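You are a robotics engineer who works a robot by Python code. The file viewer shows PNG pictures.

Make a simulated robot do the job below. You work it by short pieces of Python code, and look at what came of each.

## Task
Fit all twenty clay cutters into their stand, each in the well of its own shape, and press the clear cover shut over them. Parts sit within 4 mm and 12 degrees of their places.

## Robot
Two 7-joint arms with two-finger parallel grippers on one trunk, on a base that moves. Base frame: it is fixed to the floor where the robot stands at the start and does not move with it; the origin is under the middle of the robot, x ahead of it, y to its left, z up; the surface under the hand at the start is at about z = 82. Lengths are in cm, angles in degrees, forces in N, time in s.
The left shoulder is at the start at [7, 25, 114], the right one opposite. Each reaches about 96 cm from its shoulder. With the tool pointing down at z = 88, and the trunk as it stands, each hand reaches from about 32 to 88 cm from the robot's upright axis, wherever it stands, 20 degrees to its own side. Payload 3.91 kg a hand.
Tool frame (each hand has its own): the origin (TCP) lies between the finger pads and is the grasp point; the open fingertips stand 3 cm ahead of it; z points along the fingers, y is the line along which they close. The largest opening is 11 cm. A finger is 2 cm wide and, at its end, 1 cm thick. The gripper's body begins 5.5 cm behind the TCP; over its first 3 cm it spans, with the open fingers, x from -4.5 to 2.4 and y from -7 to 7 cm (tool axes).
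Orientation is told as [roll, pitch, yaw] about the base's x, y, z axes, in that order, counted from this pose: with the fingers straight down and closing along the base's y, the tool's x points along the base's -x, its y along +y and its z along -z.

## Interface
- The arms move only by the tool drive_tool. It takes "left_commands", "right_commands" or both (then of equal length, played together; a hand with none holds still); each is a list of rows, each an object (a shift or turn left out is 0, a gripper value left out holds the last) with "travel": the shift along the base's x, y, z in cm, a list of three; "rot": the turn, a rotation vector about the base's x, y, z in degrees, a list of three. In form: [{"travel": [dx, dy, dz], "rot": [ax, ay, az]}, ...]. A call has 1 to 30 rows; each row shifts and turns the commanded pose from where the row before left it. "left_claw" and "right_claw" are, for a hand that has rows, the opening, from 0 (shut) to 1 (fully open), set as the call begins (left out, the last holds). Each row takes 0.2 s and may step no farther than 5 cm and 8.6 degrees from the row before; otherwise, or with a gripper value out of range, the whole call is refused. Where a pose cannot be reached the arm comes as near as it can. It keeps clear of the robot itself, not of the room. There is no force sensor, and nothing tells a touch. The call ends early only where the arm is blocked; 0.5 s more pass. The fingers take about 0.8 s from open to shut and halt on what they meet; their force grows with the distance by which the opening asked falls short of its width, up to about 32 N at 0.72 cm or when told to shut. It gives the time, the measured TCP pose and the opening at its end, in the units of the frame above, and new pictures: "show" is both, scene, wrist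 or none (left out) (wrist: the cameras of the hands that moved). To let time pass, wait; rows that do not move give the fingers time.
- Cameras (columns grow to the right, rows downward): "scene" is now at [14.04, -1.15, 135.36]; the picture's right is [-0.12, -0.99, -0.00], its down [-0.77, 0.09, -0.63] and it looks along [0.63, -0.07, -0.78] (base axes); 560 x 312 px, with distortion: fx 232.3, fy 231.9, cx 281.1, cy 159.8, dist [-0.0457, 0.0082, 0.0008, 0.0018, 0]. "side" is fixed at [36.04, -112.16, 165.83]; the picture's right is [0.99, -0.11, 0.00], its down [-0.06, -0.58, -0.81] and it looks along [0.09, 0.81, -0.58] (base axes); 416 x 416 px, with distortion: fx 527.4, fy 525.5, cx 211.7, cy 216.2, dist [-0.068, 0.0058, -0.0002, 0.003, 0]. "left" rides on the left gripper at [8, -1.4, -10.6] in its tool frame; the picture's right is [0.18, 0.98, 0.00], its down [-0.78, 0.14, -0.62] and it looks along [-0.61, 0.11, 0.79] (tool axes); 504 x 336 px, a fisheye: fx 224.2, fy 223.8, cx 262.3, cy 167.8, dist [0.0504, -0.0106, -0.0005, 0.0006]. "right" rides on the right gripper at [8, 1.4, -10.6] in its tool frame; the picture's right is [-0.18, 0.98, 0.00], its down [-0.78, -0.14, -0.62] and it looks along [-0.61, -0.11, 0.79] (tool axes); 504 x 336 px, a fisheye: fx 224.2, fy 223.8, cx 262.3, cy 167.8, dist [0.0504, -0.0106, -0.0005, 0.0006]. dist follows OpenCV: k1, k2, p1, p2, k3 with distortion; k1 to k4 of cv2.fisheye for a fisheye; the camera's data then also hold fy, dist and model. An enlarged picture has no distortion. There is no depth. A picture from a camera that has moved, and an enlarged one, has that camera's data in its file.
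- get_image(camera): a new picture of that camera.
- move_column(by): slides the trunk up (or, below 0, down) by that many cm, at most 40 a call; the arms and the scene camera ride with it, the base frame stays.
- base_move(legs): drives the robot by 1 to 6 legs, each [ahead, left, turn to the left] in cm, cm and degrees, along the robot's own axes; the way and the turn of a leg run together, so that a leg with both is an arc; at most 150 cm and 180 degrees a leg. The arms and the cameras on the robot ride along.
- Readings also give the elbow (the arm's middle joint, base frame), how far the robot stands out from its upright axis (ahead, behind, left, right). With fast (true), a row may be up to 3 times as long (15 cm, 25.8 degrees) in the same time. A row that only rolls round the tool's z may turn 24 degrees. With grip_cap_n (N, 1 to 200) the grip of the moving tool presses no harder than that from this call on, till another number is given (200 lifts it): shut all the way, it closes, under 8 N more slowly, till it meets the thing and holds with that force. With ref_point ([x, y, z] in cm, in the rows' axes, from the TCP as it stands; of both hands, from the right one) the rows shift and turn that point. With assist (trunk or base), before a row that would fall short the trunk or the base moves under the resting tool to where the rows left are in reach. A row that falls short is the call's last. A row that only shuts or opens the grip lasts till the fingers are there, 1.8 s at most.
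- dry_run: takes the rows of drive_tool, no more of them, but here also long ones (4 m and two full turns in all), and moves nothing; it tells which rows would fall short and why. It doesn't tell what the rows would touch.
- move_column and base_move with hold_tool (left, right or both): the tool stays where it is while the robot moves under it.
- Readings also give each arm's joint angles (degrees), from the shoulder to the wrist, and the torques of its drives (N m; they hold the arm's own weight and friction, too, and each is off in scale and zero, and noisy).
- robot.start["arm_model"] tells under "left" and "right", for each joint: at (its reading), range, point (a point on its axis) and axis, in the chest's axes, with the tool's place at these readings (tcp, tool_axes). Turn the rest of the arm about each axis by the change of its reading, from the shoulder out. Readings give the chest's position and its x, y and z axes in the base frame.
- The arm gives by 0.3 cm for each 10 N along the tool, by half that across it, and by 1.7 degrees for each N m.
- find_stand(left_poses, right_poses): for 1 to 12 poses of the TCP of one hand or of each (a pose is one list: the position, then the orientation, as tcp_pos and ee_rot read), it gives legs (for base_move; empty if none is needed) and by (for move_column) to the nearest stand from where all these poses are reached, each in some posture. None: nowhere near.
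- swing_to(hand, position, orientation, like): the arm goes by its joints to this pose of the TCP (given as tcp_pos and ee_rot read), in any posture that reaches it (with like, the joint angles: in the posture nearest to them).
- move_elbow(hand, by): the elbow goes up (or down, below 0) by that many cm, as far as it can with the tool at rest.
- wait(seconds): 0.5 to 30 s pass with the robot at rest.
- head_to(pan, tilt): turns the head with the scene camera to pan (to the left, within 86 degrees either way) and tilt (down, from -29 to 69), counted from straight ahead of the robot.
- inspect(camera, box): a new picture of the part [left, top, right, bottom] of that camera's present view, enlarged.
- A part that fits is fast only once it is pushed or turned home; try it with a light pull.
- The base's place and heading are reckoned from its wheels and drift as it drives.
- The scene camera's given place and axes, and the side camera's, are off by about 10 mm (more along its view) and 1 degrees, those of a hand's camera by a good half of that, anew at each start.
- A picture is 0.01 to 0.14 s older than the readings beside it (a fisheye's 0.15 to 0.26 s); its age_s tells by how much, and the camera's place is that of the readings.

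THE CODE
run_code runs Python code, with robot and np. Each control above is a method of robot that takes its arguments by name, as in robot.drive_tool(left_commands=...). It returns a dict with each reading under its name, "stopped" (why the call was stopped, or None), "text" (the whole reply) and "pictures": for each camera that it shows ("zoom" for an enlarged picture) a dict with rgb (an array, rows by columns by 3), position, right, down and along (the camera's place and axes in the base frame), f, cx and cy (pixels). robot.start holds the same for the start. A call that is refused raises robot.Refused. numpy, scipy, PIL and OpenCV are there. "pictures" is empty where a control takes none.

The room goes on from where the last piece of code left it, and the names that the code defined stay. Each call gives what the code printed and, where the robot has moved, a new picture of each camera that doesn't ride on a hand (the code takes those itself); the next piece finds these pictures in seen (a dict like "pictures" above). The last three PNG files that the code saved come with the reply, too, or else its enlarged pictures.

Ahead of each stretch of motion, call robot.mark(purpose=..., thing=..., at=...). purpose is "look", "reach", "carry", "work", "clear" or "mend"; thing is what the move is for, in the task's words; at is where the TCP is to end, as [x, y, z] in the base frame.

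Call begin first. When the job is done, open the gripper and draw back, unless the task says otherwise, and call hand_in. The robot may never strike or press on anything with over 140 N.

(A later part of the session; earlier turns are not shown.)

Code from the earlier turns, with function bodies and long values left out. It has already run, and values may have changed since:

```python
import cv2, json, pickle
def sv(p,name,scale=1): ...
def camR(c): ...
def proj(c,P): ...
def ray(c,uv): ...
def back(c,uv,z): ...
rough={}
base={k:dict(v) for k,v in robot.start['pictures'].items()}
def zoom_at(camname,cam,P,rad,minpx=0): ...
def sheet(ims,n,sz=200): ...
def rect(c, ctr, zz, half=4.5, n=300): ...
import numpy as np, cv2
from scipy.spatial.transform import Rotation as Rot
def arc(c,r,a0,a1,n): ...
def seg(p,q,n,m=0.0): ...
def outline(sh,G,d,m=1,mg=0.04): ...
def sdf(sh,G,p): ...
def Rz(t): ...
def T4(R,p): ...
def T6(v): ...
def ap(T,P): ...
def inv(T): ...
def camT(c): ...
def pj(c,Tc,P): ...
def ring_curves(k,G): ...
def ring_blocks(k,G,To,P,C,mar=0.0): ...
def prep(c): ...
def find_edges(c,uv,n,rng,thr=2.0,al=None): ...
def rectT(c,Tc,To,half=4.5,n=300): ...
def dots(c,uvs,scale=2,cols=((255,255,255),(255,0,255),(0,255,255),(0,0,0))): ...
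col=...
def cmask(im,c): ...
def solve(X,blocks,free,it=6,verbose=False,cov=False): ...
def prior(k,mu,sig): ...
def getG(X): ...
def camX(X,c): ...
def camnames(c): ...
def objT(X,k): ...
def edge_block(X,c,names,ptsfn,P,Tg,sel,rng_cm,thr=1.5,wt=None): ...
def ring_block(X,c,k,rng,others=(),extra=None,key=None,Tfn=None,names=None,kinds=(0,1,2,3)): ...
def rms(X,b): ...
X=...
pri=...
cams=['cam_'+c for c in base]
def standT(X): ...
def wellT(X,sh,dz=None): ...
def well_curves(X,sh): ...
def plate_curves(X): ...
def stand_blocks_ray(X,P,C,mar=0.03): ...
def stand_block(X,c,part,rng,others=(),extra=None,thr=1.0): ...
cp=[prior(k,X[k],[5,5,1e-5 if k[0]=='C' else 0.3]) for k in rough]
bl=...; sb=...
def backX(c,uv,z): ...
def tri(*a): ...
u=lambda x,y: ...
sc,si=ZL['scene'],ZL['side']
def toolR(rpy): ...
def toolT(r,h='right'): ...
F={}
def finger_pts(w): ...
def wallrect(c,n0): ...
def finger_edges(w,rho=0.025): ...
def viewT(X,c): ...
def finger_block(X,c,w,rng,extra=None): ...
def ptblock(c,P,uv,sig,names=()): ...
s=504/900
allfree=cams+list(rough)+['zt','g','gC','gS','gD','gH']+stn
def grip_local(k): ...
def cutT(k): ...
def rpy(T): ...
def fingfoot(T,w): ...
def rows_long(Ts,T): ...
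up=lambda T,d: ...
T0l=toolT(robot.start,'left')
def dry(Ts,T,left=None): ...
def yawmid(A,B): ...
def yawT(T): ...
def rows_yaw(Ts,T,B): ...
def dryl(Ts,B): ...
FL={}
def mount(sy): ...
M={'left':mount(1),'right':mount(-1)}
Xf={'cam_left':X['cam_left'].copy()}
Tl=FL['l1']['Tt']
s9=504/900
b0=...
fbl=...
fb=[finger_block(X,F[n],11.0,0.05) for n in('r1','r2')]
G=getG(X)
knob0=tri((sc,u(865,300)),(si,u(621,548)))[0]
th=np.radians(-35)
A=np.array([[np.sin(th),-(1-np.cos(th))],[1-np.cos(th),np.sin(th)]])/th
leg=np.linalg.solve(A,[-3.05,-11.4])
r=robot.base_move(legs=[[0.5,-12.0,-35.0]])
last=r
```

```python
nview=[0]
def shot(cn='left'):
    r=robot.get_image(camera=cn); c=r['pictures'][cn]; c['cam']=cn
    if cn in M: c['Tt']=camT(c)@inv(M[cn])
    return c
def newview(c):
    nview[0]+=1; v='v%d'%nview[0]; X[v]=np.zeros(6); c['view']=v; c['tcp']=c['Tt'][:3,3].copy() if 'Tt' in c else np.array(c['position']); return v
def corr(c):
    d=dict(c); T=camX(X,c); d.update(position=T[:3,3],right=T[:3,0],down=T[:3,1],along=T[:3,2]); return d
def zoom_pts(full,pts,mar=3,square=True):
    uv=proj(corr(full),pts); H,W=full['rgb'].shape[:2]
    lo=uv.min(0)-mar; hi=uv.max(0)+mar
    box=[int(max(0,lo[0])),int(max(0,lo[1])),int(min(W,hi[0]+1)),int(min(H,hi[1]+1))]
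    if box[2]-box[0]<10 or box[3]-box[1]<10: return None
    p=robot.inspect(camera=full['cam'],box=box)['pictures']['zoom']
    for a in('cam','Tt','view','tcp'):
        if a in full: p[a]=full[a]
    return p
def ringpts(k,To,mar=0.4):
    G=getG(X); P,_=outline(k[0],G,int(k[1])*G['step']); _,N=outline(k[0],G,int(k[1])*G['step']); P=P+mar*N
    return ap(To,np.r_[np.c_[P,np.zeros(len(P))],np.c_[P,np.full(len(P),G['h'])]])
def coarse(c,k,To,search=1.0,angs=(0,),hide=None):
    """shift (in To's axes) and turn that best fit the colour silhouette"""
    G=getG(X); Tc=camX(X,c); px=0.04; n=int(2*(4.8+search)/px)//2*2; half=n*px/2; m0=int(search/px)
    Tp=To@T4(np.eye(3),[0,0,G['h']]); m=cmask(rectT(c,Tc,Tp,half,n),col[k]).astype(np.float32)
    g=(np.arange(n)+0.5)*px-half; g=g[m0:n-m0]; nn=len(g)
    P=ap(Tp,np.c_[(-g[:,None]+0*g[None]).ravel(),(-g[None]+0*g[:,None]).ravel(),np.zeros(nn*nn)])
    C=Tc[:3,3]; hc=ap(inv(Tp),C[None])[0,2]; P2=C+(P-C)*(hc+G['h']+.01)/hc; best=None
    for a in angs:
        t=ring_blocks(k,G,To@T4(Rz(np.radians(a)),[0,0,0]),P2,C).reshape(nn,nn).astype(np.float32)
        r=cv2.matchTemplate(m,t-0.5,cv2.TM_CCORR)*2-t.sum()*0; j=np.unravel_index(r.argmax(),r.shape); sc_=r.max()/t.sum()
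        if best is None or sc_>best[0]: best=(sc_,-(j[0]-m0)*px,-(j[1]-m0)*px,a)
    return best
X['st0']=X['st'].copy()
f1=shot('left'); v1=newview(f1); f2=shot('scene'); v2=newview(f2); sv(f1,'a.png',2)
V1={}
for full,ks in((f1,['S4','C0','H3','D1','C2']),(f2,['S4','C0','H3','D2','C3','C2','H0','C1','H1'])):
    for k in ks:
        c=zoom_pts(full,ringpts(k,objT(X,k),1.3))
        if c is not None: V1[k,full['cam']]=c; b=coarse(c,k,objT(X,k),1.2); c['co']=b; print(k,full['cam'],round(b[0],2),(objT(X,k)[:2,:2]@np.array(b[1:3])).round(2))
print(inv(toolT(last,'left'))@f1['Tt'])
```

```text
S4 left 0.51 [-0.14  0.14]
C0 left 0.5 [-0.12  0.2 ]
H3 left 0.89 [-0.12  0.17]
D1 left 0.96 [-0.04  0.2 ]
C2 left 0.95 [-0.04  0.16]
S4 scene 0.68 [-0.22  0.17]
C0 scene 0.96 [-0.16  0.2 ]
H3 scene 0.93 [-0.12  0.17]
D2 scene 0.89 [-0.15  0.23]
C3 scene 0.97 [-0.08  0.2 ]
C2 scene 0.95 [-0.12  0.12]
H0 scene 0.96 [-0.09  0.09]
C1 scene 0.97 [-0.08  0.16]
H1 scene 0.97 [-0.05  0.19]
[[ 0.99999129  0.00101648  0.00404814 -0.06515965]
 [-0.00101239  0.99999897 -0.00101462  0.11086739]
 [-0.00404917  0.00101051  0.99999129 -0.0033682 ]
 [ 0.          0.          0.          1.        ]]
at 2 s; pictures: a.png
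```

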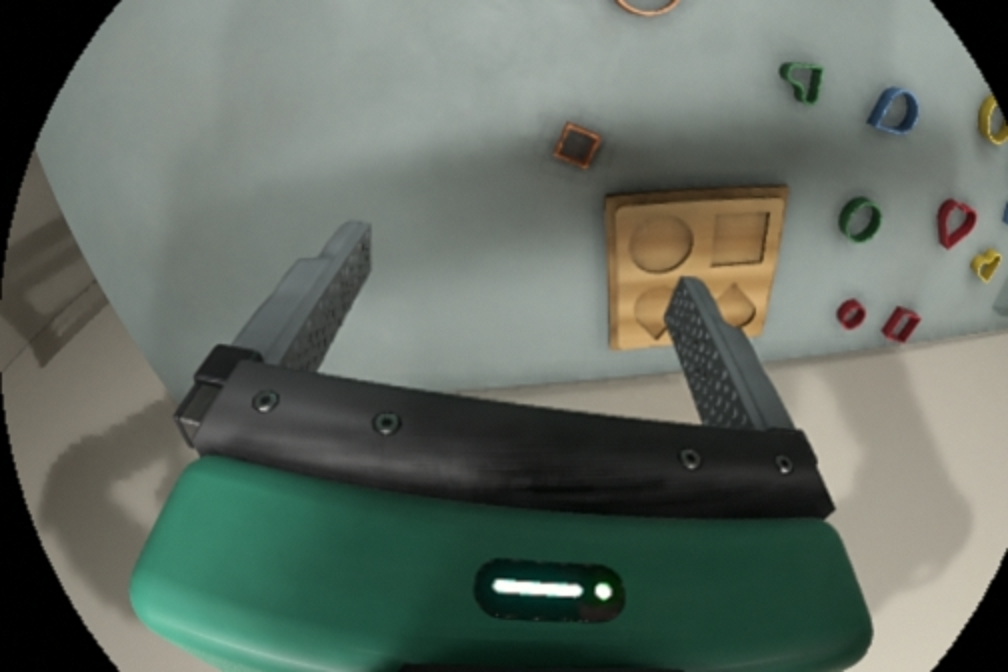

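```python
weak=lambda v:prior(v,np.zeros(6),[1,1,1,.02,.02,.02])
X[v1][:2]=[0.11,-0.16]; X[v2][:2]=[0.12,-0.17]
for rng in(0.12,0.08,0.06,0.06):
    b1=[ring_block(X,c,k,rng) for (k,cn),c in V1.items()]; b1=[b for b in b1 if b]
    sd=solve(X,b1+[weak(v1),weak(v2)],[v1,v2],it=6,cov=True)
for v in(v1,v2): print(X[v][:3].round(3),np.degrees(X[v][3:]).round(3),sd[v][:3].round(3))
print([round(rms(X,b),3) for b in b1])
def viewM(c):
    v=X[c['view']]; R=Rot.from_rotvec(v[3:]).as_matrix(); o=c['tcp']; return T4(R,o-R@o+v[:3])
for f in(f1,f2): print((ap(inv(viewM(f)),np.array([[51,-43.5,82],[66.7,-37.2,82],[60,0,82]]))-np.array([[51,-43.5,82],[66.7,-37.2,82],[60,0,82]])).round(3))
```

```text
[ 0.2   -0.13  -0.013] [-0.046  0.082  0.125] [0.009 0.009 0.012]
[ 0.125 -0.301  0.016] [ 0.016 -0.003  0.15 ] [0.009 0.016 0.011]
[0.009, 0.011, 0.008, 0.007, 0.006, 0.009, 0.01, 0.01, 0.007, 0.016, 0.008, 0.016, 0.007, 0.006]
[[-0.155  0.145  0.019]
 [-0.141  0.111  0.046]
 [-0.06   0.125  0.067]]
[[-0.188  0.174 -0.013]
 [-0.172  0.133 -0.015]
 [-0.074  0.15  -0.025]]
at 2 s; pictures: none, as the robot has not moved
```

```python
pts=np.array([[51,-43.5,82],[66.7,-37.2,82],[60,0,82],[40,0,82.]]); q=(ap(inv(viewM(f1)),pts)+ap(inv(viewM(f2)),pts))/2
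dth=-(X[v1][5]+X[v2][5])/2; sh_=(q-pts@Rz(dth).T).mean(0); sh_[2]=0; ODO=T4(Rz(dth),sh_)
for k in list(rough)+['st']:
    X[k][:2]=ap(ODO,np.array([[X[k][0],X[k][1],0]]))[0,:2]
    if k[0]!='C': X[k][2]+=dth
knob0=ap(ODO,knob0[None])[0]
Ts_=camT(base['side']); Dm=inv(Ts_)@ODO@Ts_@T6(X['cam_side']); X['cam_side']=np.r_[Dm[:3,3],Rot.from_matrix(Dm[:3,:3]).as_rotvec()]
MAP={k:X[k].copy() for k in list(rough)+['st']}
src5=r'''
def sstep(t): t=np.clip(t,0,1); return t*t*(3-2*t)
def trap(t,ramp):
    t=np.clip(t,0,1); r=min(ramp,0.5); v=1/(1-r)
    return np.where(t<r,v*t*t/(2*r),np.where(t>1-r,1-v*(1-t)**2/(2*r),v*(t-r/2)))
def to_rows(Ts,T):
    out=[]
    for B in Ts:
        out.append({'travel':(B[:3,3]-T[:3,3]).tolist(),'rot':Rot.from_matrix(B[:3,:3]@T[:3,:3].T).as_rotvec(degrees=True).tolist()}); T=B
    return out
def ypr(T): a=rpy(T); a[2]=yawT(T); return a
def arc_path(A,B,zc=None,bow=(0,0),vmax=4.6,wmax=8.2,lead=1.5,tail=1.5,nz=4.5):
    """rise to zc, go over, come down; turning on the way"""
    a,b=ypr(A),ypr(B); pa,pb=A[:3,3],B[:3,3]; bow=np.array(bow,float)
    L=np.linalg.norm((pb-pa)[:2])+1.5*np.linalg.norm(bow); W=np.linalg.norm(b-a)
    n=int(np.ceil(max(L/vmax,W/wmax)+3+lead+tail)); n=max(n,6)
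    while True:
        t=np.arange(1,n+1.); nl=n-lead-tail; u=trap((t-lead)/nl,3/nl)
        if zc is None: z=pa[2]+(pb[2]-pa[2])*trap(t/n,3/n)
        else:
            m=min(nz,n/2); z=pa[2]+(zc-pa[2])*sstep(t/m)+(pb[2]-zc)*sstep((t-(n-m))/m)
        Ts=[T4(toolR(a+(b-a)*ui),np.r_[pa[:2]+(pb-pa)[:2]*ui+bow*4*ui*(1-ui),zi]) for ui,zi in zip(u,z)]
        Ts[-1]=B; rows=to_rows(Ts,A)
        if max(np.linalg.norm(r['travel']) for r in rows)<=vmax*1.07 and max(np.linalg.norm(r['rot']) for r in rows)<=wmax*1.04: return Ts
        n+=1
def line_path(A,B,n,early=1.0):
    """straight; the sideways part and the turn are done by the share early of the way"""
    rv=Rot.from_matrix(B[:3,:3]@A[:3,:3].T).as_rotvec(); d=B[:3,3]-A[:3,3]; out=[]
    for t in np.arange(1,n+1)/n:
        u=sstep(t/early); w=sstep(t)
        out.append(T4(Rot.from_rotvec(rv*u).as_matrix()@A[:3,:3],A[:3,3]+d*[u,u,w]))
    return out
ZERO={'travel':[0,0,0],'rot':[0,0,0]}
LOG=[]
def drive(Ts,A,claw=None,pre=0,post=0,check=False,**kw):
    global last,CMD
    rows=[ZERO]*pre+to_rows(Ts,A)+[ZERO]*post
    if check:
        d=robot.dry_run(left_commands=rows)['text']
        if 'every row is in reach' not in d: raise RuntimeError(d)
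    if claw is not None: kw['left_claw']=float(np.clip(claw/11.0,0,1))
    last=robot.drive_tool(left_commands=rows,**kw)
    if Ts:
        B=Ts[-1]; CMD=T4(B[:3,:3]@A[:3,:3].T@CMD[:3,:3],CMD[:3,3]+B[:3,3]-A[:3,3])
    LOG.append({k:v for k,v in last.items() if k not in('pictures','text')})
    if last['stopped']: print('STOPPED',last['stopped'],last['text']); raise RuntimeError('stopped')
    return last
def diff(A,B):
    """B less A: shift, turn (deg)"""
    return np.r_[B[:3,3]-A[:3,3],Rot.from_matrix(B[:3,:3]@A[:3,:3].T).as_rotvec(degrees=True)]
def f3(v,n=3): return np.round(np.array(v,float),n).tolist()
'''
open('mot.py','w').write(src5); exec(src5)
k='S4'; Tg,w=grip_local(k); Tp=cutT(k)@Tg; A=f1['Tt']; CMD=A.copy(); B=up(Tp,2.0)
Ts=arc_path(A,B,None,lead=0,tail=2); Ts=line_path(A,B,9,0.8)
robot.mark(purpose='reach',thing='smallest square cutter',at=f3(Tp[:3,3],1))
drive(Ts,A,claw=w+1.8,check=True); print(last['text'])
f=shot(); sv(f,'a.png',2); print(f3(diff(B,f['Tt'])),f3(diff(B,toolT(last,'left'))))
```

```text
clock: 5.4
left_tcp_pos: [50.81, -43.44, 87.73]
left_ee_rot: [-0.1, -0.2, -45.6]
left_grip_width: 4.56
left_joint angles: [82.4, 20.6, -89.2, 85.8, -97.2, 87.3, -125.6]
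left_joint torques: [30.38, -0.02, 12.49, -0.75, 0.31, 0.28, 0.01]
left_elbow: [55.25, -6.09, 108.71]
right_tcp_pos: [15.31, -66.16, 112.47]
right_ee_rot: [0.1, 0.1, -34.6]
right_grip_width: 10.99
right_joint angles: [-16.8, 128.3, 27.0, 116.8, 125.4, -78.7, 38.0]
right_joint torques: [12.07, 11.99, 6.77, -4.87, 0.09, 0.04, 0.04]
right_elbow: [-21.55, -66.25, 137.62]
left joints allow a turn about the tool's z of: [40.0, -300.0]
trunk travel left (down, up): [-57.5, 36.5]
robot x, y, heading: [-2.74, -11.13, -34.6]
stands out: [67.6, 29.0, 44.0, 64.7]
chest position: [-2.81, -11.66, 113.7]
chest axes: [[0.8225, -0.5687, -0.0036], [0.5687, 0.8225, 0.001], [0.0024, -0.0029, 1.0]]
head pan, tilt: [-6.6, 50.7]
[-0.049, 0.188, 0.157, -0.114, -0.041, 0.292] [0.023, -0.027, 0.093, -0.213, -0.068, 0.317]
at 5 s; pictures: scene, side, a.png
```

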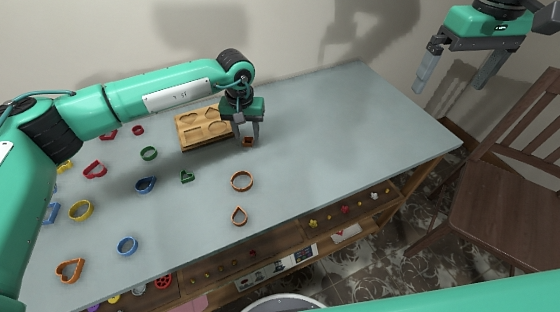

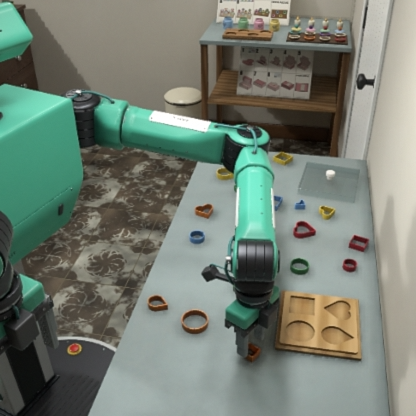

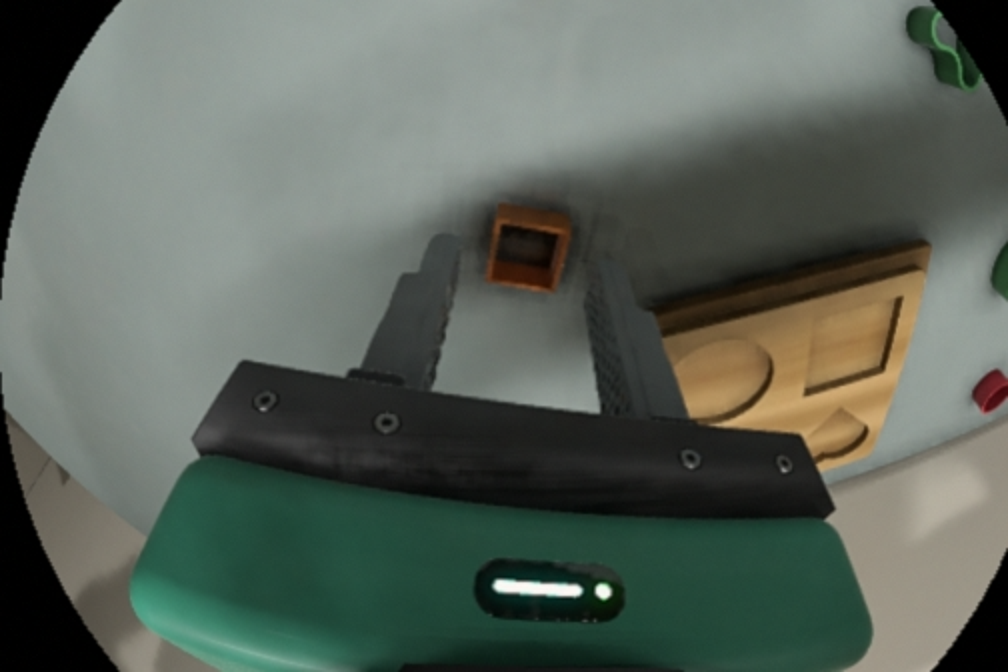

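```python
src6=r'''
def hand_occ(X,c,w,mar=0.08):
    Ti=inv(viewT(X,c))
    boxes=[((-4.6,-6.6,-14),(2.5,6.6,-5.4))]
    for s in(-1,1):
        for t,z0,z1 in((1.05,0.8,3),(1.55,-5.5,1.1)):
            y=sorted([s*(w/2),s*(w/2+t)]); boxes.append(((-1.05,y[0],z0),(1.05,y[1],z1)))
    def fn(P,C):
        p=ap(Ti,P); d=ap(Ti,C[None])[0]-p; d=np.where(np.abs(d)<1e-9,1e-9,d); hit=np.zeros(len(P),bool)
        for lo,hi in boxes:
            a=(np.array(lo)-mar-p)/d; b=(np.array(hi)+mar-p)/d
            t0=np.minimum(a,b).max(1); t1=np.maximum(a,b).min(1); hit|=(t1>np.maximum(t0,0))&(t0<1)
        return hit
    return fn
def vprior(f,rd=None,s=1.0):
    """mean of the camera's and the TCP's readings"""
    d=diff(f['Tt'],toolT(rd or last,'left'))/2; d[3:]=np.radians(d[3:]); X[f['view']][:]=d
    return prior(f['view'],d,np.array([.07,.07,.07,.002,.002,.002])*s)
def showv(v): return f3(np.r_[X[v][:3],np.degrees(X[v][3:])])
def platepts(X): return ap(standT(X),np.array([[a*8,b*8,z] for a in(-1,0,1) for b in(-1,0,1) for z in(0,-0.6)]))
'''
open('vis6.py','w').write(src6); exec(src6)
v=newview(f); pv=vprior(f); W=last['left_grip_width']
cA=zoom_pts(f,ringpts('S4',objT(X,'S4'),2.2)); cB=zoom_pts(f,np.r_[ringpts('C0',wellT(X,'C')),ringpts('S0',wellT(X,'S'),1.5)])
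print(coarse(cA,'S4',objT(X,'S4'),0.8))
for rng in(0.14,0.1,0.07,0.05):
    oc=hand_occ(X,cA,W)
    b2=[ring_block(X,cA,'S4',rng,extra=oc)]+[stand_block(X,cB,p,rng*1.5,extra=oc) for p in 'SCP']; b2=[b for b in b2 if b]
    sd=solve(X,b2+[pv],[v],it=6,cov=True); print(showv(v),f3([rms(X,b) for b in b2]))
fbk=finger_block(X,cA,W,0.08); print('finger',rms(X,fbk))
print('hand vs aim',f3(diff(up(cutT('S4')@Tg,2.0),viewT(X,f))))
fs=shot('side'); cs=zoom_pts(fs,ap(viewT(X,f),np.array([[a,b,c_] for a in(-3,3) for b in(-4,4) for c_ in(0,5.5)])))
fs2=shot('scene'); cs2=zoom_pts(fs2,ap(viewT(X,f),np.array([[a,b,c_] for a in(-3,3) for b in(-4,4) for c_ in(0,5.5)])))
fp=ap(viewT(X,f),finger_pts(W))
sv(sheet([dots(cA,[b2[0][1].uv,pj(cA,camX(X,cA),fp)],2),dots(cB,[b[1].uv for b in b2[1:]],2),dots(cs,[pj(cs,camX(X,cs),fp),pj(cs,camX(X,cs),ringpts('S4',objT(X,'S4'),0))],2),dots(cs2,[pj(cs2,camX(X,cs2),fp),pj(cs2,camX(X,cs2),ringpts('S4',objT(X,'S4'),0))],2)],2,900),'a.png')
CAL=[(b2,pv,v)]
```

```text
(np.float32(0.47360083), np.float64(0.12), np.float64(-0.12), 0)
[-0.096, -0.094, -0.034, -0.058, 0.041, 0.005] [0.046, 0.008, 0.006, 0.01]
[-0.126, -0.091, -0.035, -0.021, 0.004, -0.051] [0.012, 0.006, 0.007, 0.005]
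[-0.129, -0.092, -0.034, -0.021, 0.002, -0.049] [0.01, 0.005, 0.007, 0.005]
[-0.129, -0.09, -0.032, -0.026, 0.005, -0.054] [0.01, 0.006, 0.006, 0.005]
finger 0.03373345809479757
hand vs aim [-0.177, 0.098, 0.125, -0.14, -0.035, 0.237]
at 5 s; pictures: a.png
```

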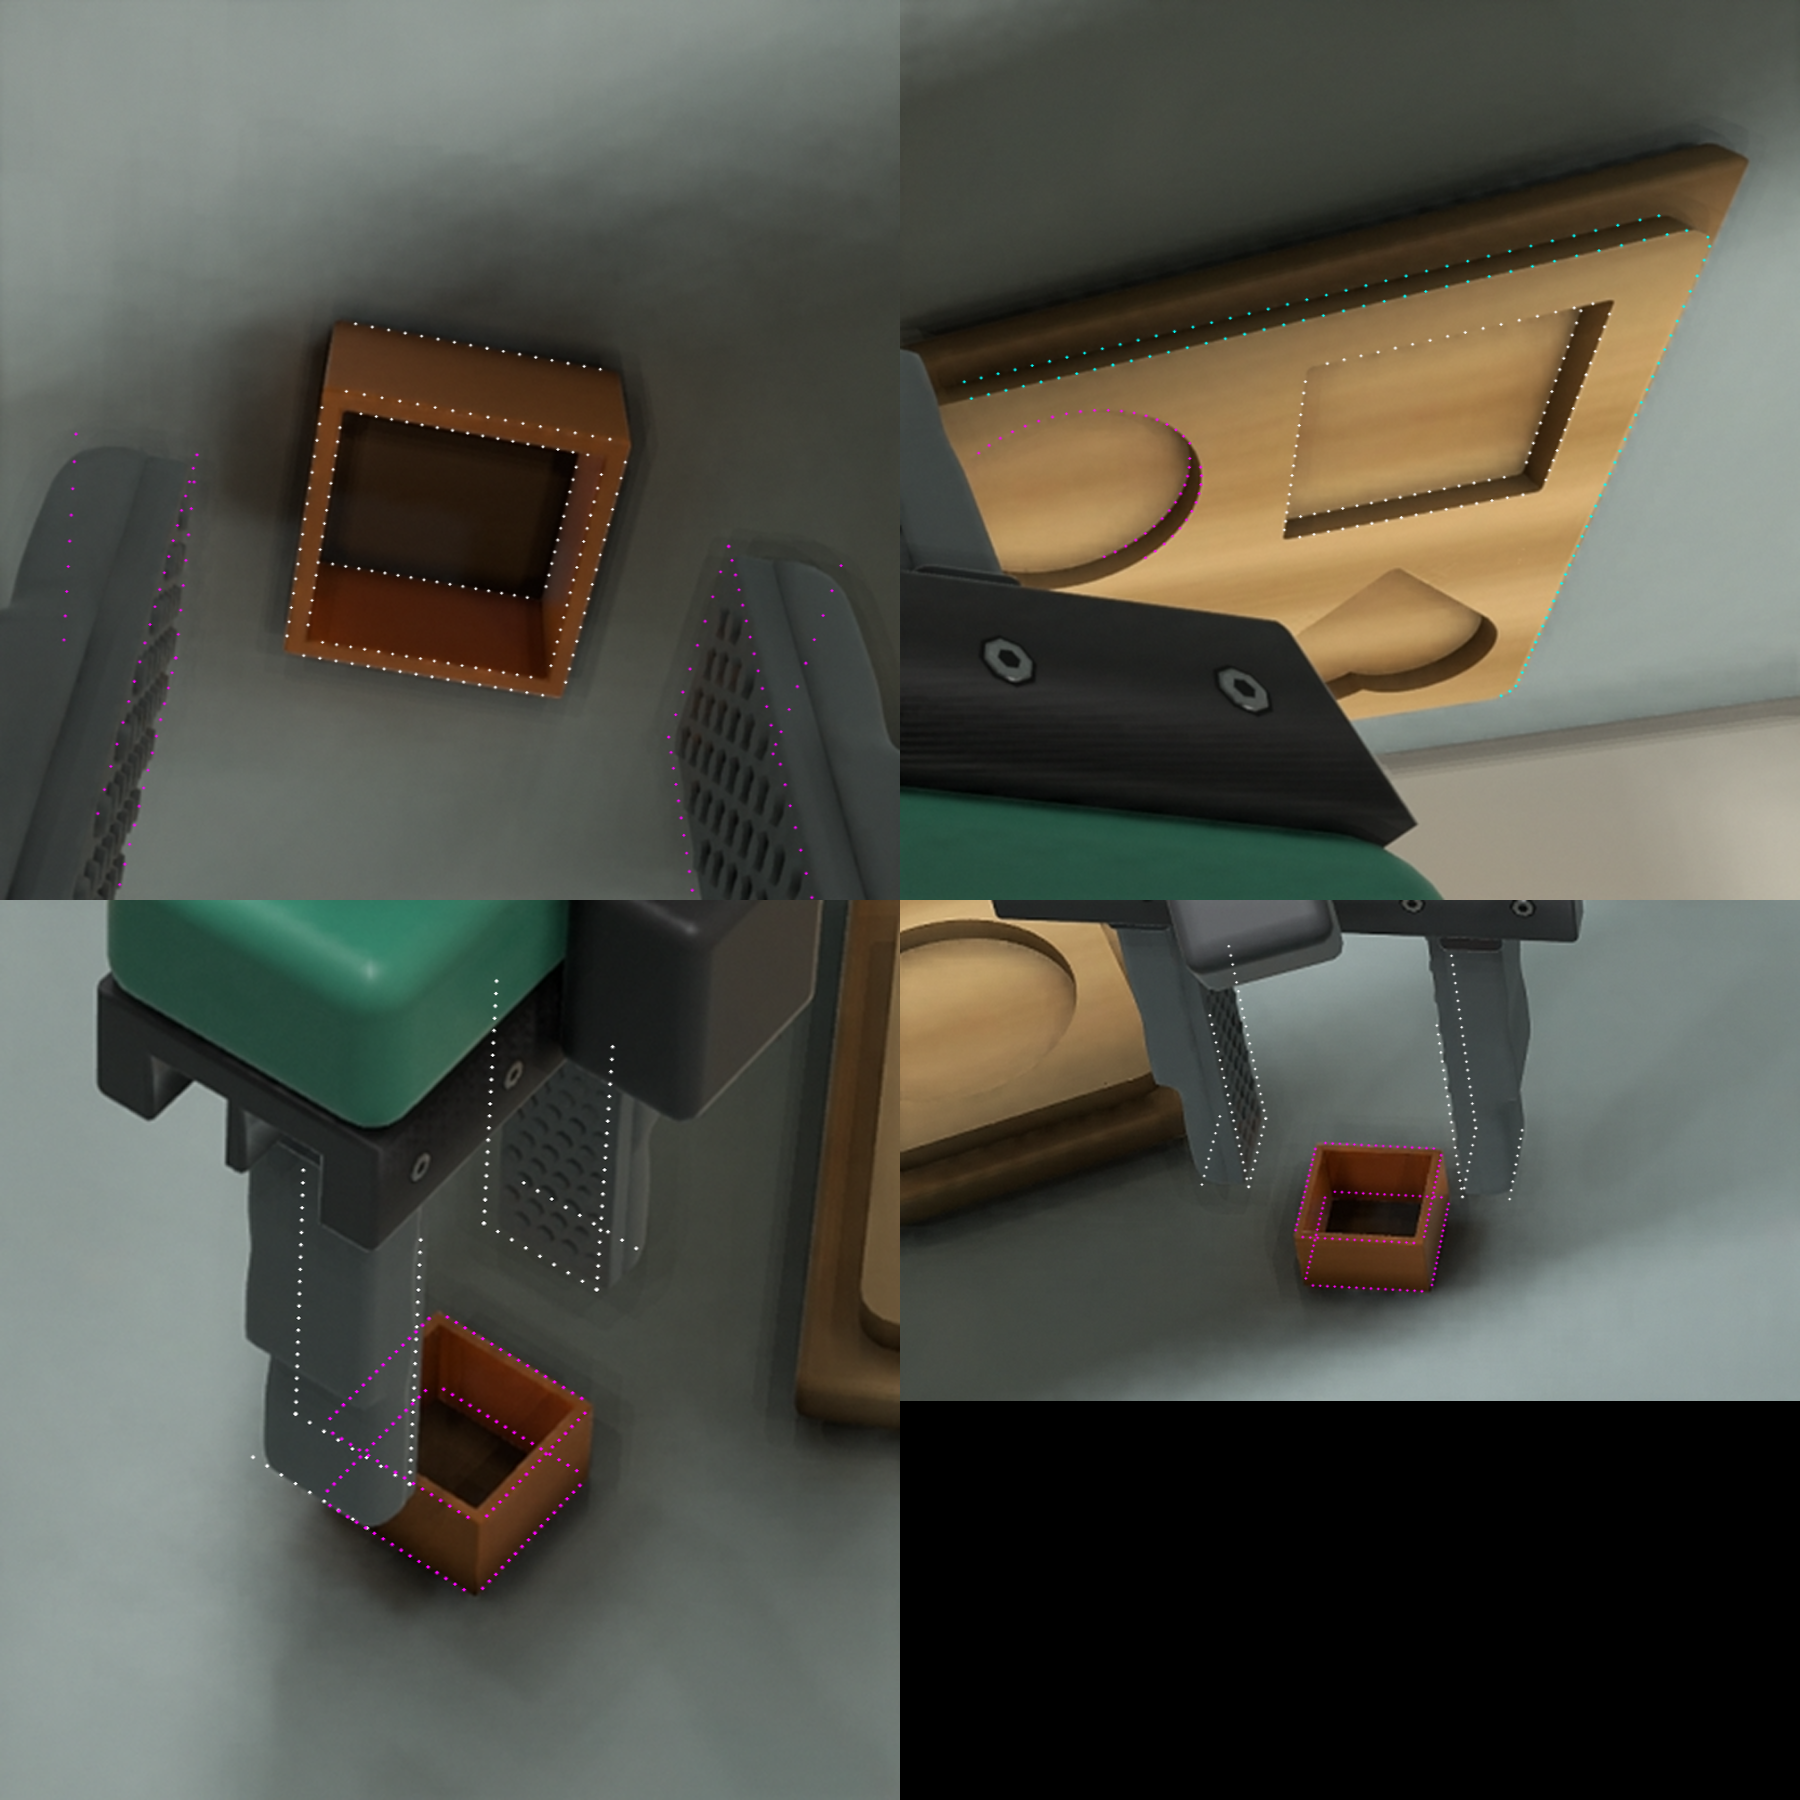

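```python
X['fg']=np.array([0.05,0.975,2.975])
def finger_edges2(X,w):
    rc,hw,tz=X['fg']; P=[];T=[]
    for s in(-1,1):
        y=s*(w/2+rc)
        for zz in np.linspace(-1.0,2.7,20): P.append([-hw,y,zz]);T.append([0,0,1])
        for x in np.linspace(-.8,.8,14): P.append([x,y,tz]);T.append([1,0,0])
        for d in np.linspace(.13,.3,6): P.append([hw,s*(w/2+d),tz]);T.append([0,1,0])
    return np.array(P),np.array(T,float)
def finger_block(X,c,w,rng,mask=None,thr=1.0):
    P0,Tg=finger_edges2(X,w); T=viewT(X,c); P=ap(T,P0); sel=np.ones(len(P),bool) if mask is None else mask
    b=edge_block(X,c,['fg'],lambda X:ap(viewT(X,c),finger_edges2(X,w)[0]),P,Tg@T[:3,:3].T,sel,rng,thr)
    if b: b[1].k='fing'
    return b
fgp=prior('fg',[0.05,0.975,2.975],[.05,.03,.002])
m2=np.r_[np.zeros(34,bool),np.ones(46,bool)]
old=X['cam_left'].copy()
for rng in(0.08,0.05,0.05):
    FB=[finger_block(X,FL[n],11.0,rng) for n in('l1','l2')]+[finger_block(X,cA,4.565,rng,m2)]
    sd=solve(X,FB+b2+[pv,fgp,pri[2]],['cam_left','fg',v],it=10,cov=True)
    print(showv('cam_left'),f3(X['fg']),showv(v),f3([rms(X,b) for b in FB+b2]))
print(f3(old),f3(sd['cam_left']))
fp=ap(viewT(X,f),finger_pts(W+0.06))
sv(sheet([dots(cA,[b2[0][1].uv,pj(cA,camX(X,cA),fp)],2),dots(cs,[pj(cs,camX(X,cs),fp),pj(cs,camX(X,cs),ringpts('S4',objT(X,'S4'),0))],2)],2,900),'a.png')
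print('hand vs aim',f3(diff(up(cutT('S4')@Tg,2.0),viewT(X,f))))
```

```text
[0.092, 0.241, -0.065, -0.155, -0.54, -0.45] [0.065, 0.971, 2.975] [-0.077, -0.13, -0.11, -0.121, 0.027, -0.019] [0.003, 0.002, 0.006, 0.01, 0.005, 0.006, 0.005]
[0.092, 0.241, -0.064, -0.156, -0.54, -0.449] [0.064, 0.97, 2.975] [-0.077, -0.129, -0.109, -0.121, 0.028, -0.018] [0.003, 0.002, 0.005, 0.01, 0.005, 0.006, 0.005]
[0.092, 0.241, -0.064, -0.155, -0.541, -0.448] [0.064, 0.97, 2.975] [-0.077, -0.129, -0.109, -0.121, 0.027, -0.017] [0.002, 0.001, 0.006, 0.01, 0.005, 0.006, 0.005]
[0.101, 0.232, 0.038, -0.004, -0.01, -0.009] [0.018, 0.022, 0.016, 0.001, 0.001, 0.0]
hand vs aim [-0.126, 0.059, 0.048, -0.235, -0.014, 0.274]
at 5 s; pictures: a.png
```

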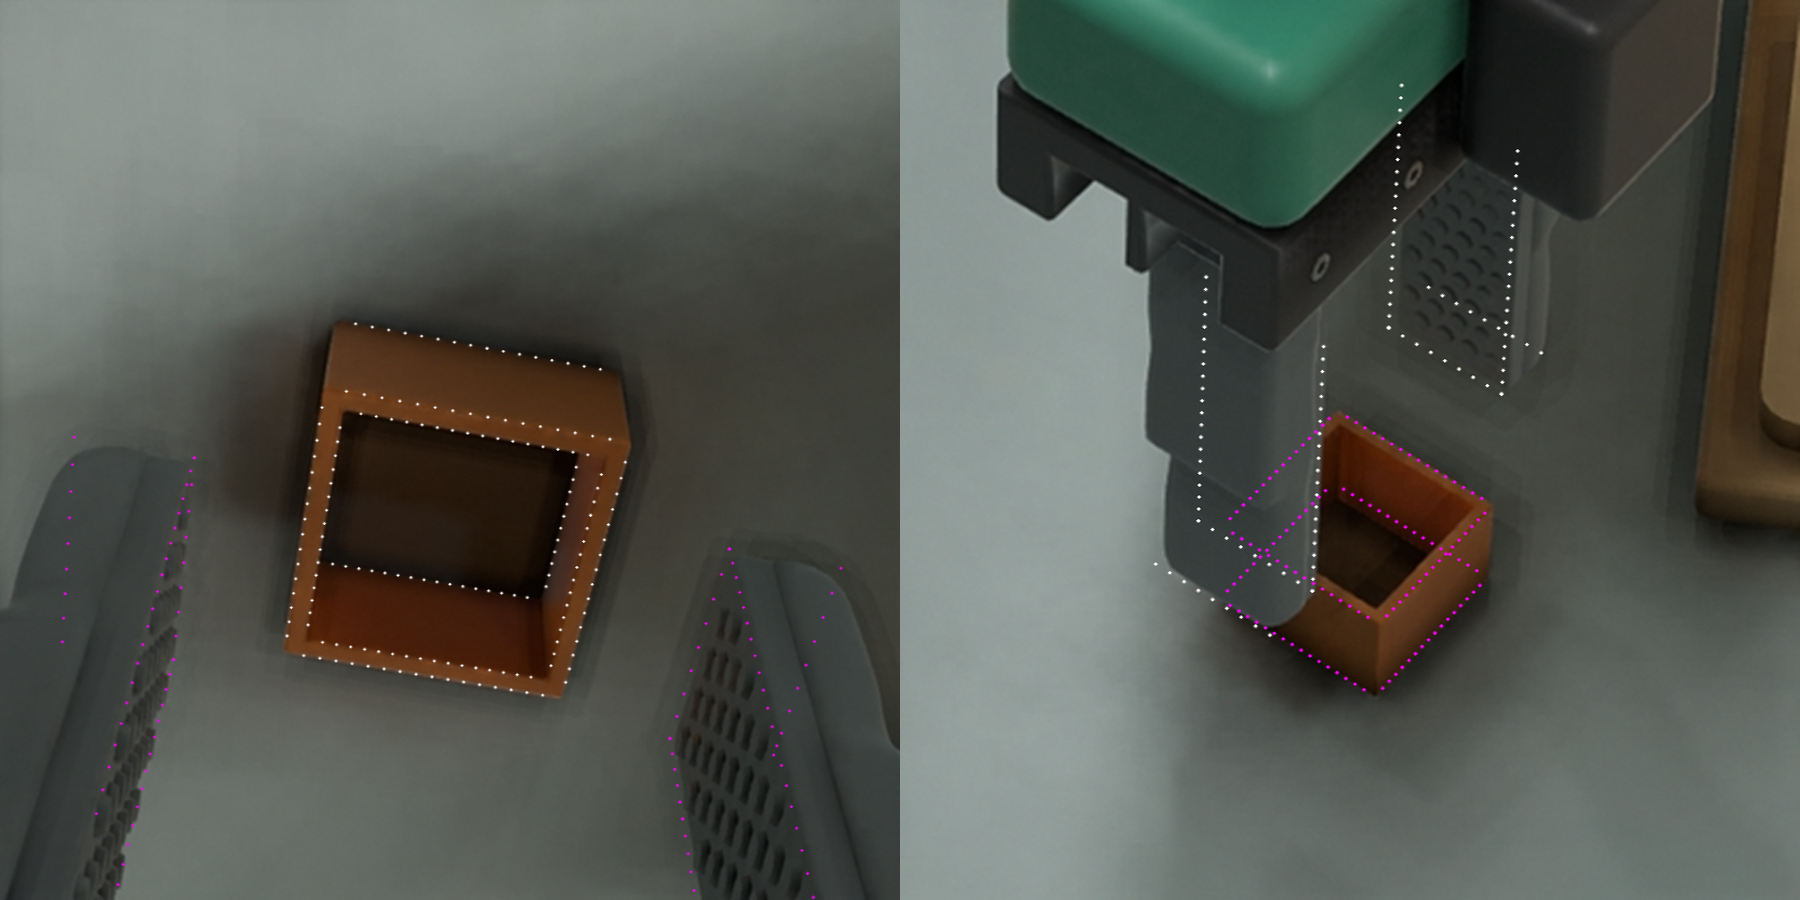

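```python
A=viewT(X,f); Tp=cutT('S4')@Tg
drive(line_path(A,Tp,4,0.75),A)
robot.mark(purpose='reach',thing='smallest square cutter',at=f3(Tp[:3,3],1))
drive([],None,claw=0,pre=1,grip_cap_n=10); print(last['clock'],last['left_grip_width'],f3(diff(Tp,toolT(last,'left'))))
f=shot(); v=newview(f); pv=vprior(f); W=last['left_grip_width']
cA=zoom_pts(f,ringpts('S4',objT(X,'S4'),1.2)); cB=zoom_pts(f,np.r_[ringpts('C0',wellT(X,'C')),ringpts('S0',wellT(X,'S'),1.5)])
for rng in(0.14,0.1,0.07,0.05):
    oc=hand_occ(X,cA,W)
    b3=[ring_block(X,cA,'S4',rng,extra=oc)]+[stand_block(X,cB,p,rng*1.5,extra=oc) for p in 'SCP']; b3=[b for b in b3 if b]
    sd=solve(X,b3+[pv,prior('S4',MAP['S4'],[.2,.2,.03])],[v,'S4'],it=6,cov=True); print(showv(v),f3([rms(X,b) for b in b3]),f3(X['S4']-MAP['S4']))
print('hand vs aim',f3(diff(Tp,viewT(X,f))))
print('in hand',f3(diff(np.eye(4),Tg@inv(viewT(X,f))@cutT('S4'))))
sv(dots(cA,[b3[0][1].uv],2),'a.png')
```

```text
8.2 2.75 [0.083, 0.033, 0.273, 0.285, 0.136, -0.183]
[-0.117, -0.159, -0.086, 0.204, 0.215, 0.101] [0.009, 0.049, 0.041, 0.008] [-0.095, -0.119, 0.005]
[-0.052, -0.145, -0.174, -0.012, 0.047, -0.036] [0.007, 0.004, 0.007, 0.004] [-0.064, -0.098, -0.002]
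[-0.048, -0.142, -0.177, -0.016, 0.046, -0.045] [0.005, 0.003, 0.006, 0.005] [-0.061, -0.094, -0.003]
[-0.047, -0.142, -0.178, -0.014, 0.047, -0.043] [0.005, 0.003, 0.005, 0.004] [-0.06, -0.094, -0.003]
hand vs aim [0.104, -0.001, 0.173, 0.286, 0.109, -0.139]
in hand [-0.028, -0.191, -0.173, -0.12, -0.281, -0.061]
at 8 s; pictures: scene, side, a.png
```

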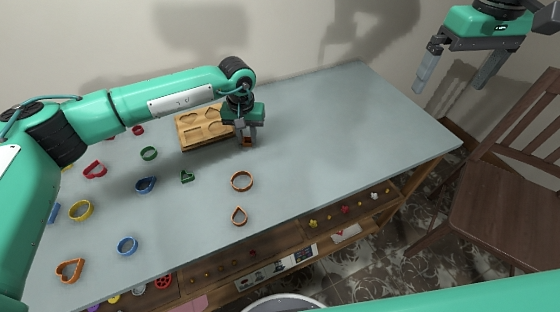

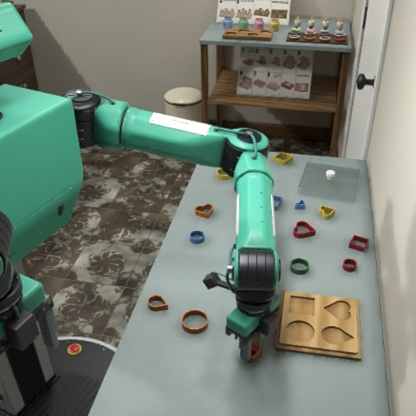

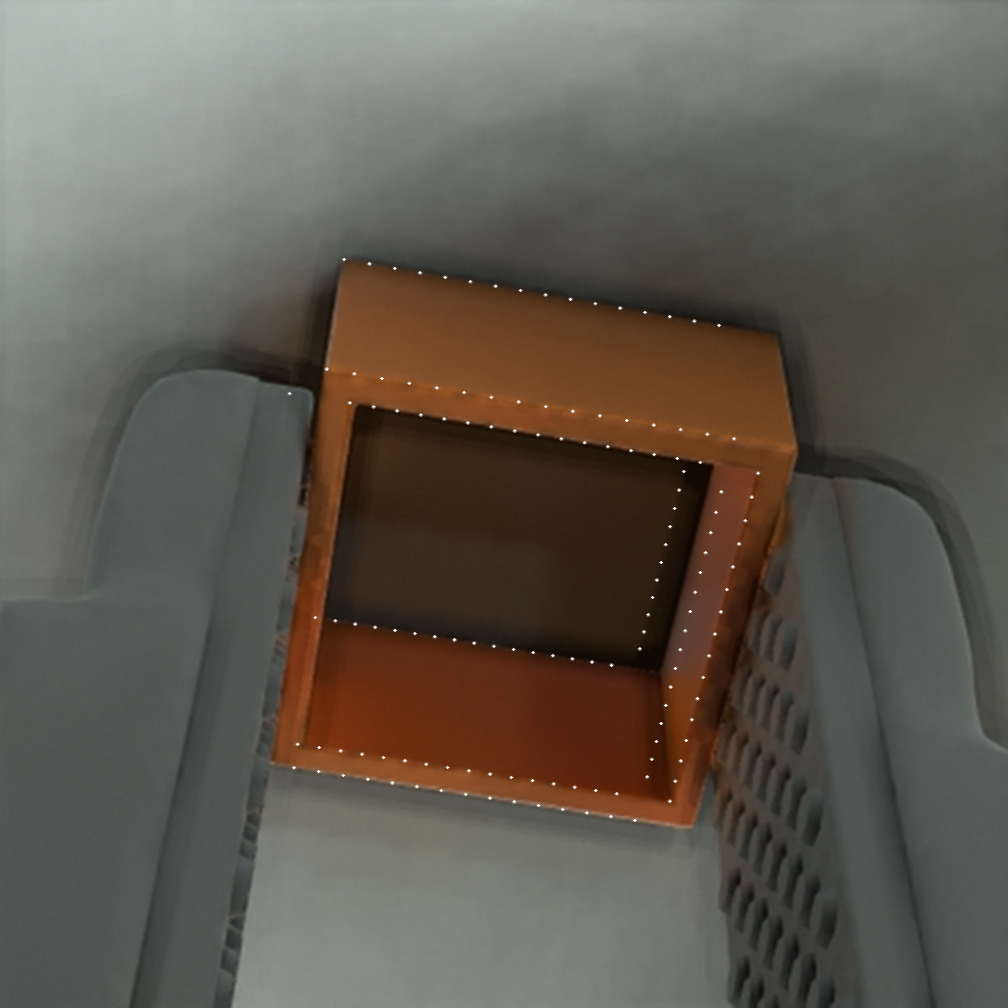

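```python
src7=r'''
def grads(c):
    if 'gx' not in c:
        g=cv2.GaussianBlur(np.sqrt(c['rgb'].astype(np.float32)+8)*20,(0,0),max(1.0,(prep(c) is None)+c['bl']*1.2))
        c['gx']=cv2.Sobel(g,cv2.CV_32F,1,0,ksize=3)/8; c['gy']=cv2.Sobel(g,cv2.CV_32F,0,1,ksize=3)/8
    return c['gx'],c['gy']
def energy(c,Tc,Ps,n):
    """Ps: (m,n,3) candidates; mean edge strength along the normals n"""
    gx,gy=grads(c); m,k=Ps.shape[:2]; uv=pj(c,Tc,Ps.reshape(-1,3)).astype(np.float32); U=uv[:,0].reshape(m,k); V=uv[:,1].reshape(m,k)
    a=cv2.remap(gx,U,V,cv2.INTER_LINEAR)*n[None,:,0,None]+cv2.remap(gy,U,V,cv2.INTER_LINEAR)*n[None,:,1,None]
    return np.sqrt(np.minimum(np.linalg.norm(a,axis=2)*c['bl'],12)).mean(1)
def ring_vis(X,c,k,To,others=(),extra=None,kinds=(0,1,2,3)):
    G=getG(X); P,Tg,N,kind=ring_curves(k,G); P=ap(To,P); Tg=Tg@To[:3,:3].T; N=N@To[:3,:3].T
    Tc=camX(X,c); C=Tc[:3,3]; v=C-P; v/=np.linalg.norm(v,axis=1)[:,None]; fc=(N*v).sum(1)
    sel=((kind<2)|(fc>0.12))&np.isin(kind,kinds)&~(ring_blocks(k,G,To,P+0.07*N,C,0.04)&(kind>=2))
    for k2,T2 in others: sel&=~ring_blocks(k2,G,T2,P,C,0.05)
    if extra is not None: sel&=~extra(P,C)
    P=P[sel]; uv=pj(c,Tc,P); t=pj(c,Tc,P+0.01*Tg[sel])-uv; t/=np.linalg.norm(t,axis=1)[:,None]
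    return P,np.c_[t[:,1],-t[:,0]]
def search(c,P,n,ctr,R,rx,ry,ra=0,st=0.025,sa=1.0):
    """best shift (axes R) and turn about ctr; gives the 4x4, and the score of best and of the best rival"""
    Tc=camX(X,c); gx=np.arange(-rx,rx+1e-6,st); gy=np.arange(-ry,ry+1e-6,st); D=np.array([[a,b,0] for a in gx for b in gy]); res=[]
    for a in np.arange(-ra,ra+1e-6,sa):
        Q=(P-ctr)@Rz(np.radians(a)).T+ctr; e=energy(c,Tc,Q[None]+(D@R.T)[:,None],n); res.append(np.c_[e,D[:,:2],np.full(len(e),a)])
    res=np.vstack(res); b=res[res[:,0].argmax()]; far=np.linalg.norm(res[:,1:3]-b[1:3],axis=1)>0.11
    Rr=Rz(np.radians(b[3]))
    return T4(Rr,ctr-Rr@ctr+R@np.r_[b[1:3],0]),b,(res[far,0].max() if far.any() else 0)
def setpose(k,T):
    X[k][:2]=T[:2,3]
    if k[0]!='C': X[k][2]=np.arctan2(T[1,0],T[0,0])
def kprior(k,s=0.3,a=0.1): return prior(k,X[k],[s,s,1e-5 if k[0]=='C' else a])
'''
open('vis7.py','w').write(src7); exec(src7)
Tt_=viewT(X,f); setpose('S4',Tt_@inv(Tg)); oc=hand_occ(X,cA,W+0.06,0.02)
P,n=ring_vis(X,cA,'S4',objT(X,'S4'),extra=oc); D,b,riv=search(cA,P,n,objT(X,'S4')[:3,3],Rz(X['S4'][2]),0.3,0.3,2); print(b,riv)
setpose('S4',D@objT(X,'S4'))
for rng in(0.06,0.05):
    b3=[ring_block(X,cA,'S4',rng,extra=oc)]+[stand_block(X,cB,p,rng*1.5,extra=hand_occ(X,cA,W)) for p in 'SCP']; b3=[b for b in b3 if b]
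    sd=solve(X,b3+[pv,kprior('S4')],[v,'S4'],it=6,cov=True); print(showv(v),f3([rms(X,b) for b in b3]),f3(X['S4']-MAP['S4']))
print('hand vs aim',f3(diff(Tp,viewT(X,f))))
print('in hand',f3(diff(np.eye(4),Tg@inv(viewT(X,f))@cutT('S4'))))
sv(dots(cA,[b3[0][1].uv],2),'a.png')
for l in LOG: print(l['clock'],l['left_tcp_pos'],l['left_ee_rot'],l['left_joint angles'],l['chest position'])
print(robot.get_image(camera='left')['text'])
```

```text
[ 3.00218483e+00 -2.50000000e-02  2.77555756e-16  0.00000000e+00] 2.650485127655479
[-0.056, -0.142, -0.166, -0.025, 0.063, -0.052] [0.007, 0.004, 0.006, 0.004] [0.073, 0.035, -1.574]
[-0.057, -0.143, -0.165, -0.027, 0.064, -0.049] [0.007, 0.003, 0.006, 0.004] [0.073, 0.034, -1.575]
hand vs aim [0.093, -0.002, 0.187, 0.273, 0.126, -0.145]
in hand [-0.021, 0.003, -0.187, -0.099, -0.284, -0.075]
5.4 [50.81, -43.44, 87.73] [-0.1, -0.2, -45.6] [82.4, 20.6, -89.2, 85.8, -97.2, 87.3, -125.6] [-2.81, -11.66, 113.7]
6.4 [50.91, -43.39, 85.87] [-0.1, -0.1, -46.2] [81.1, 20.3, -90.0, 84.8, -98.3, 85.9, -126.7] [-2.8, -11.67, 113.69]
8.2 [50.87, -43.38, 85.91] [0.1, 0.3, -46.1] [81.1, 20.1, -90.0, 84.6, -98.0, 86.3, -126.8] [-2.8, -11.66, 113.7]
taken
at 8 s; pictures: a.png
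```

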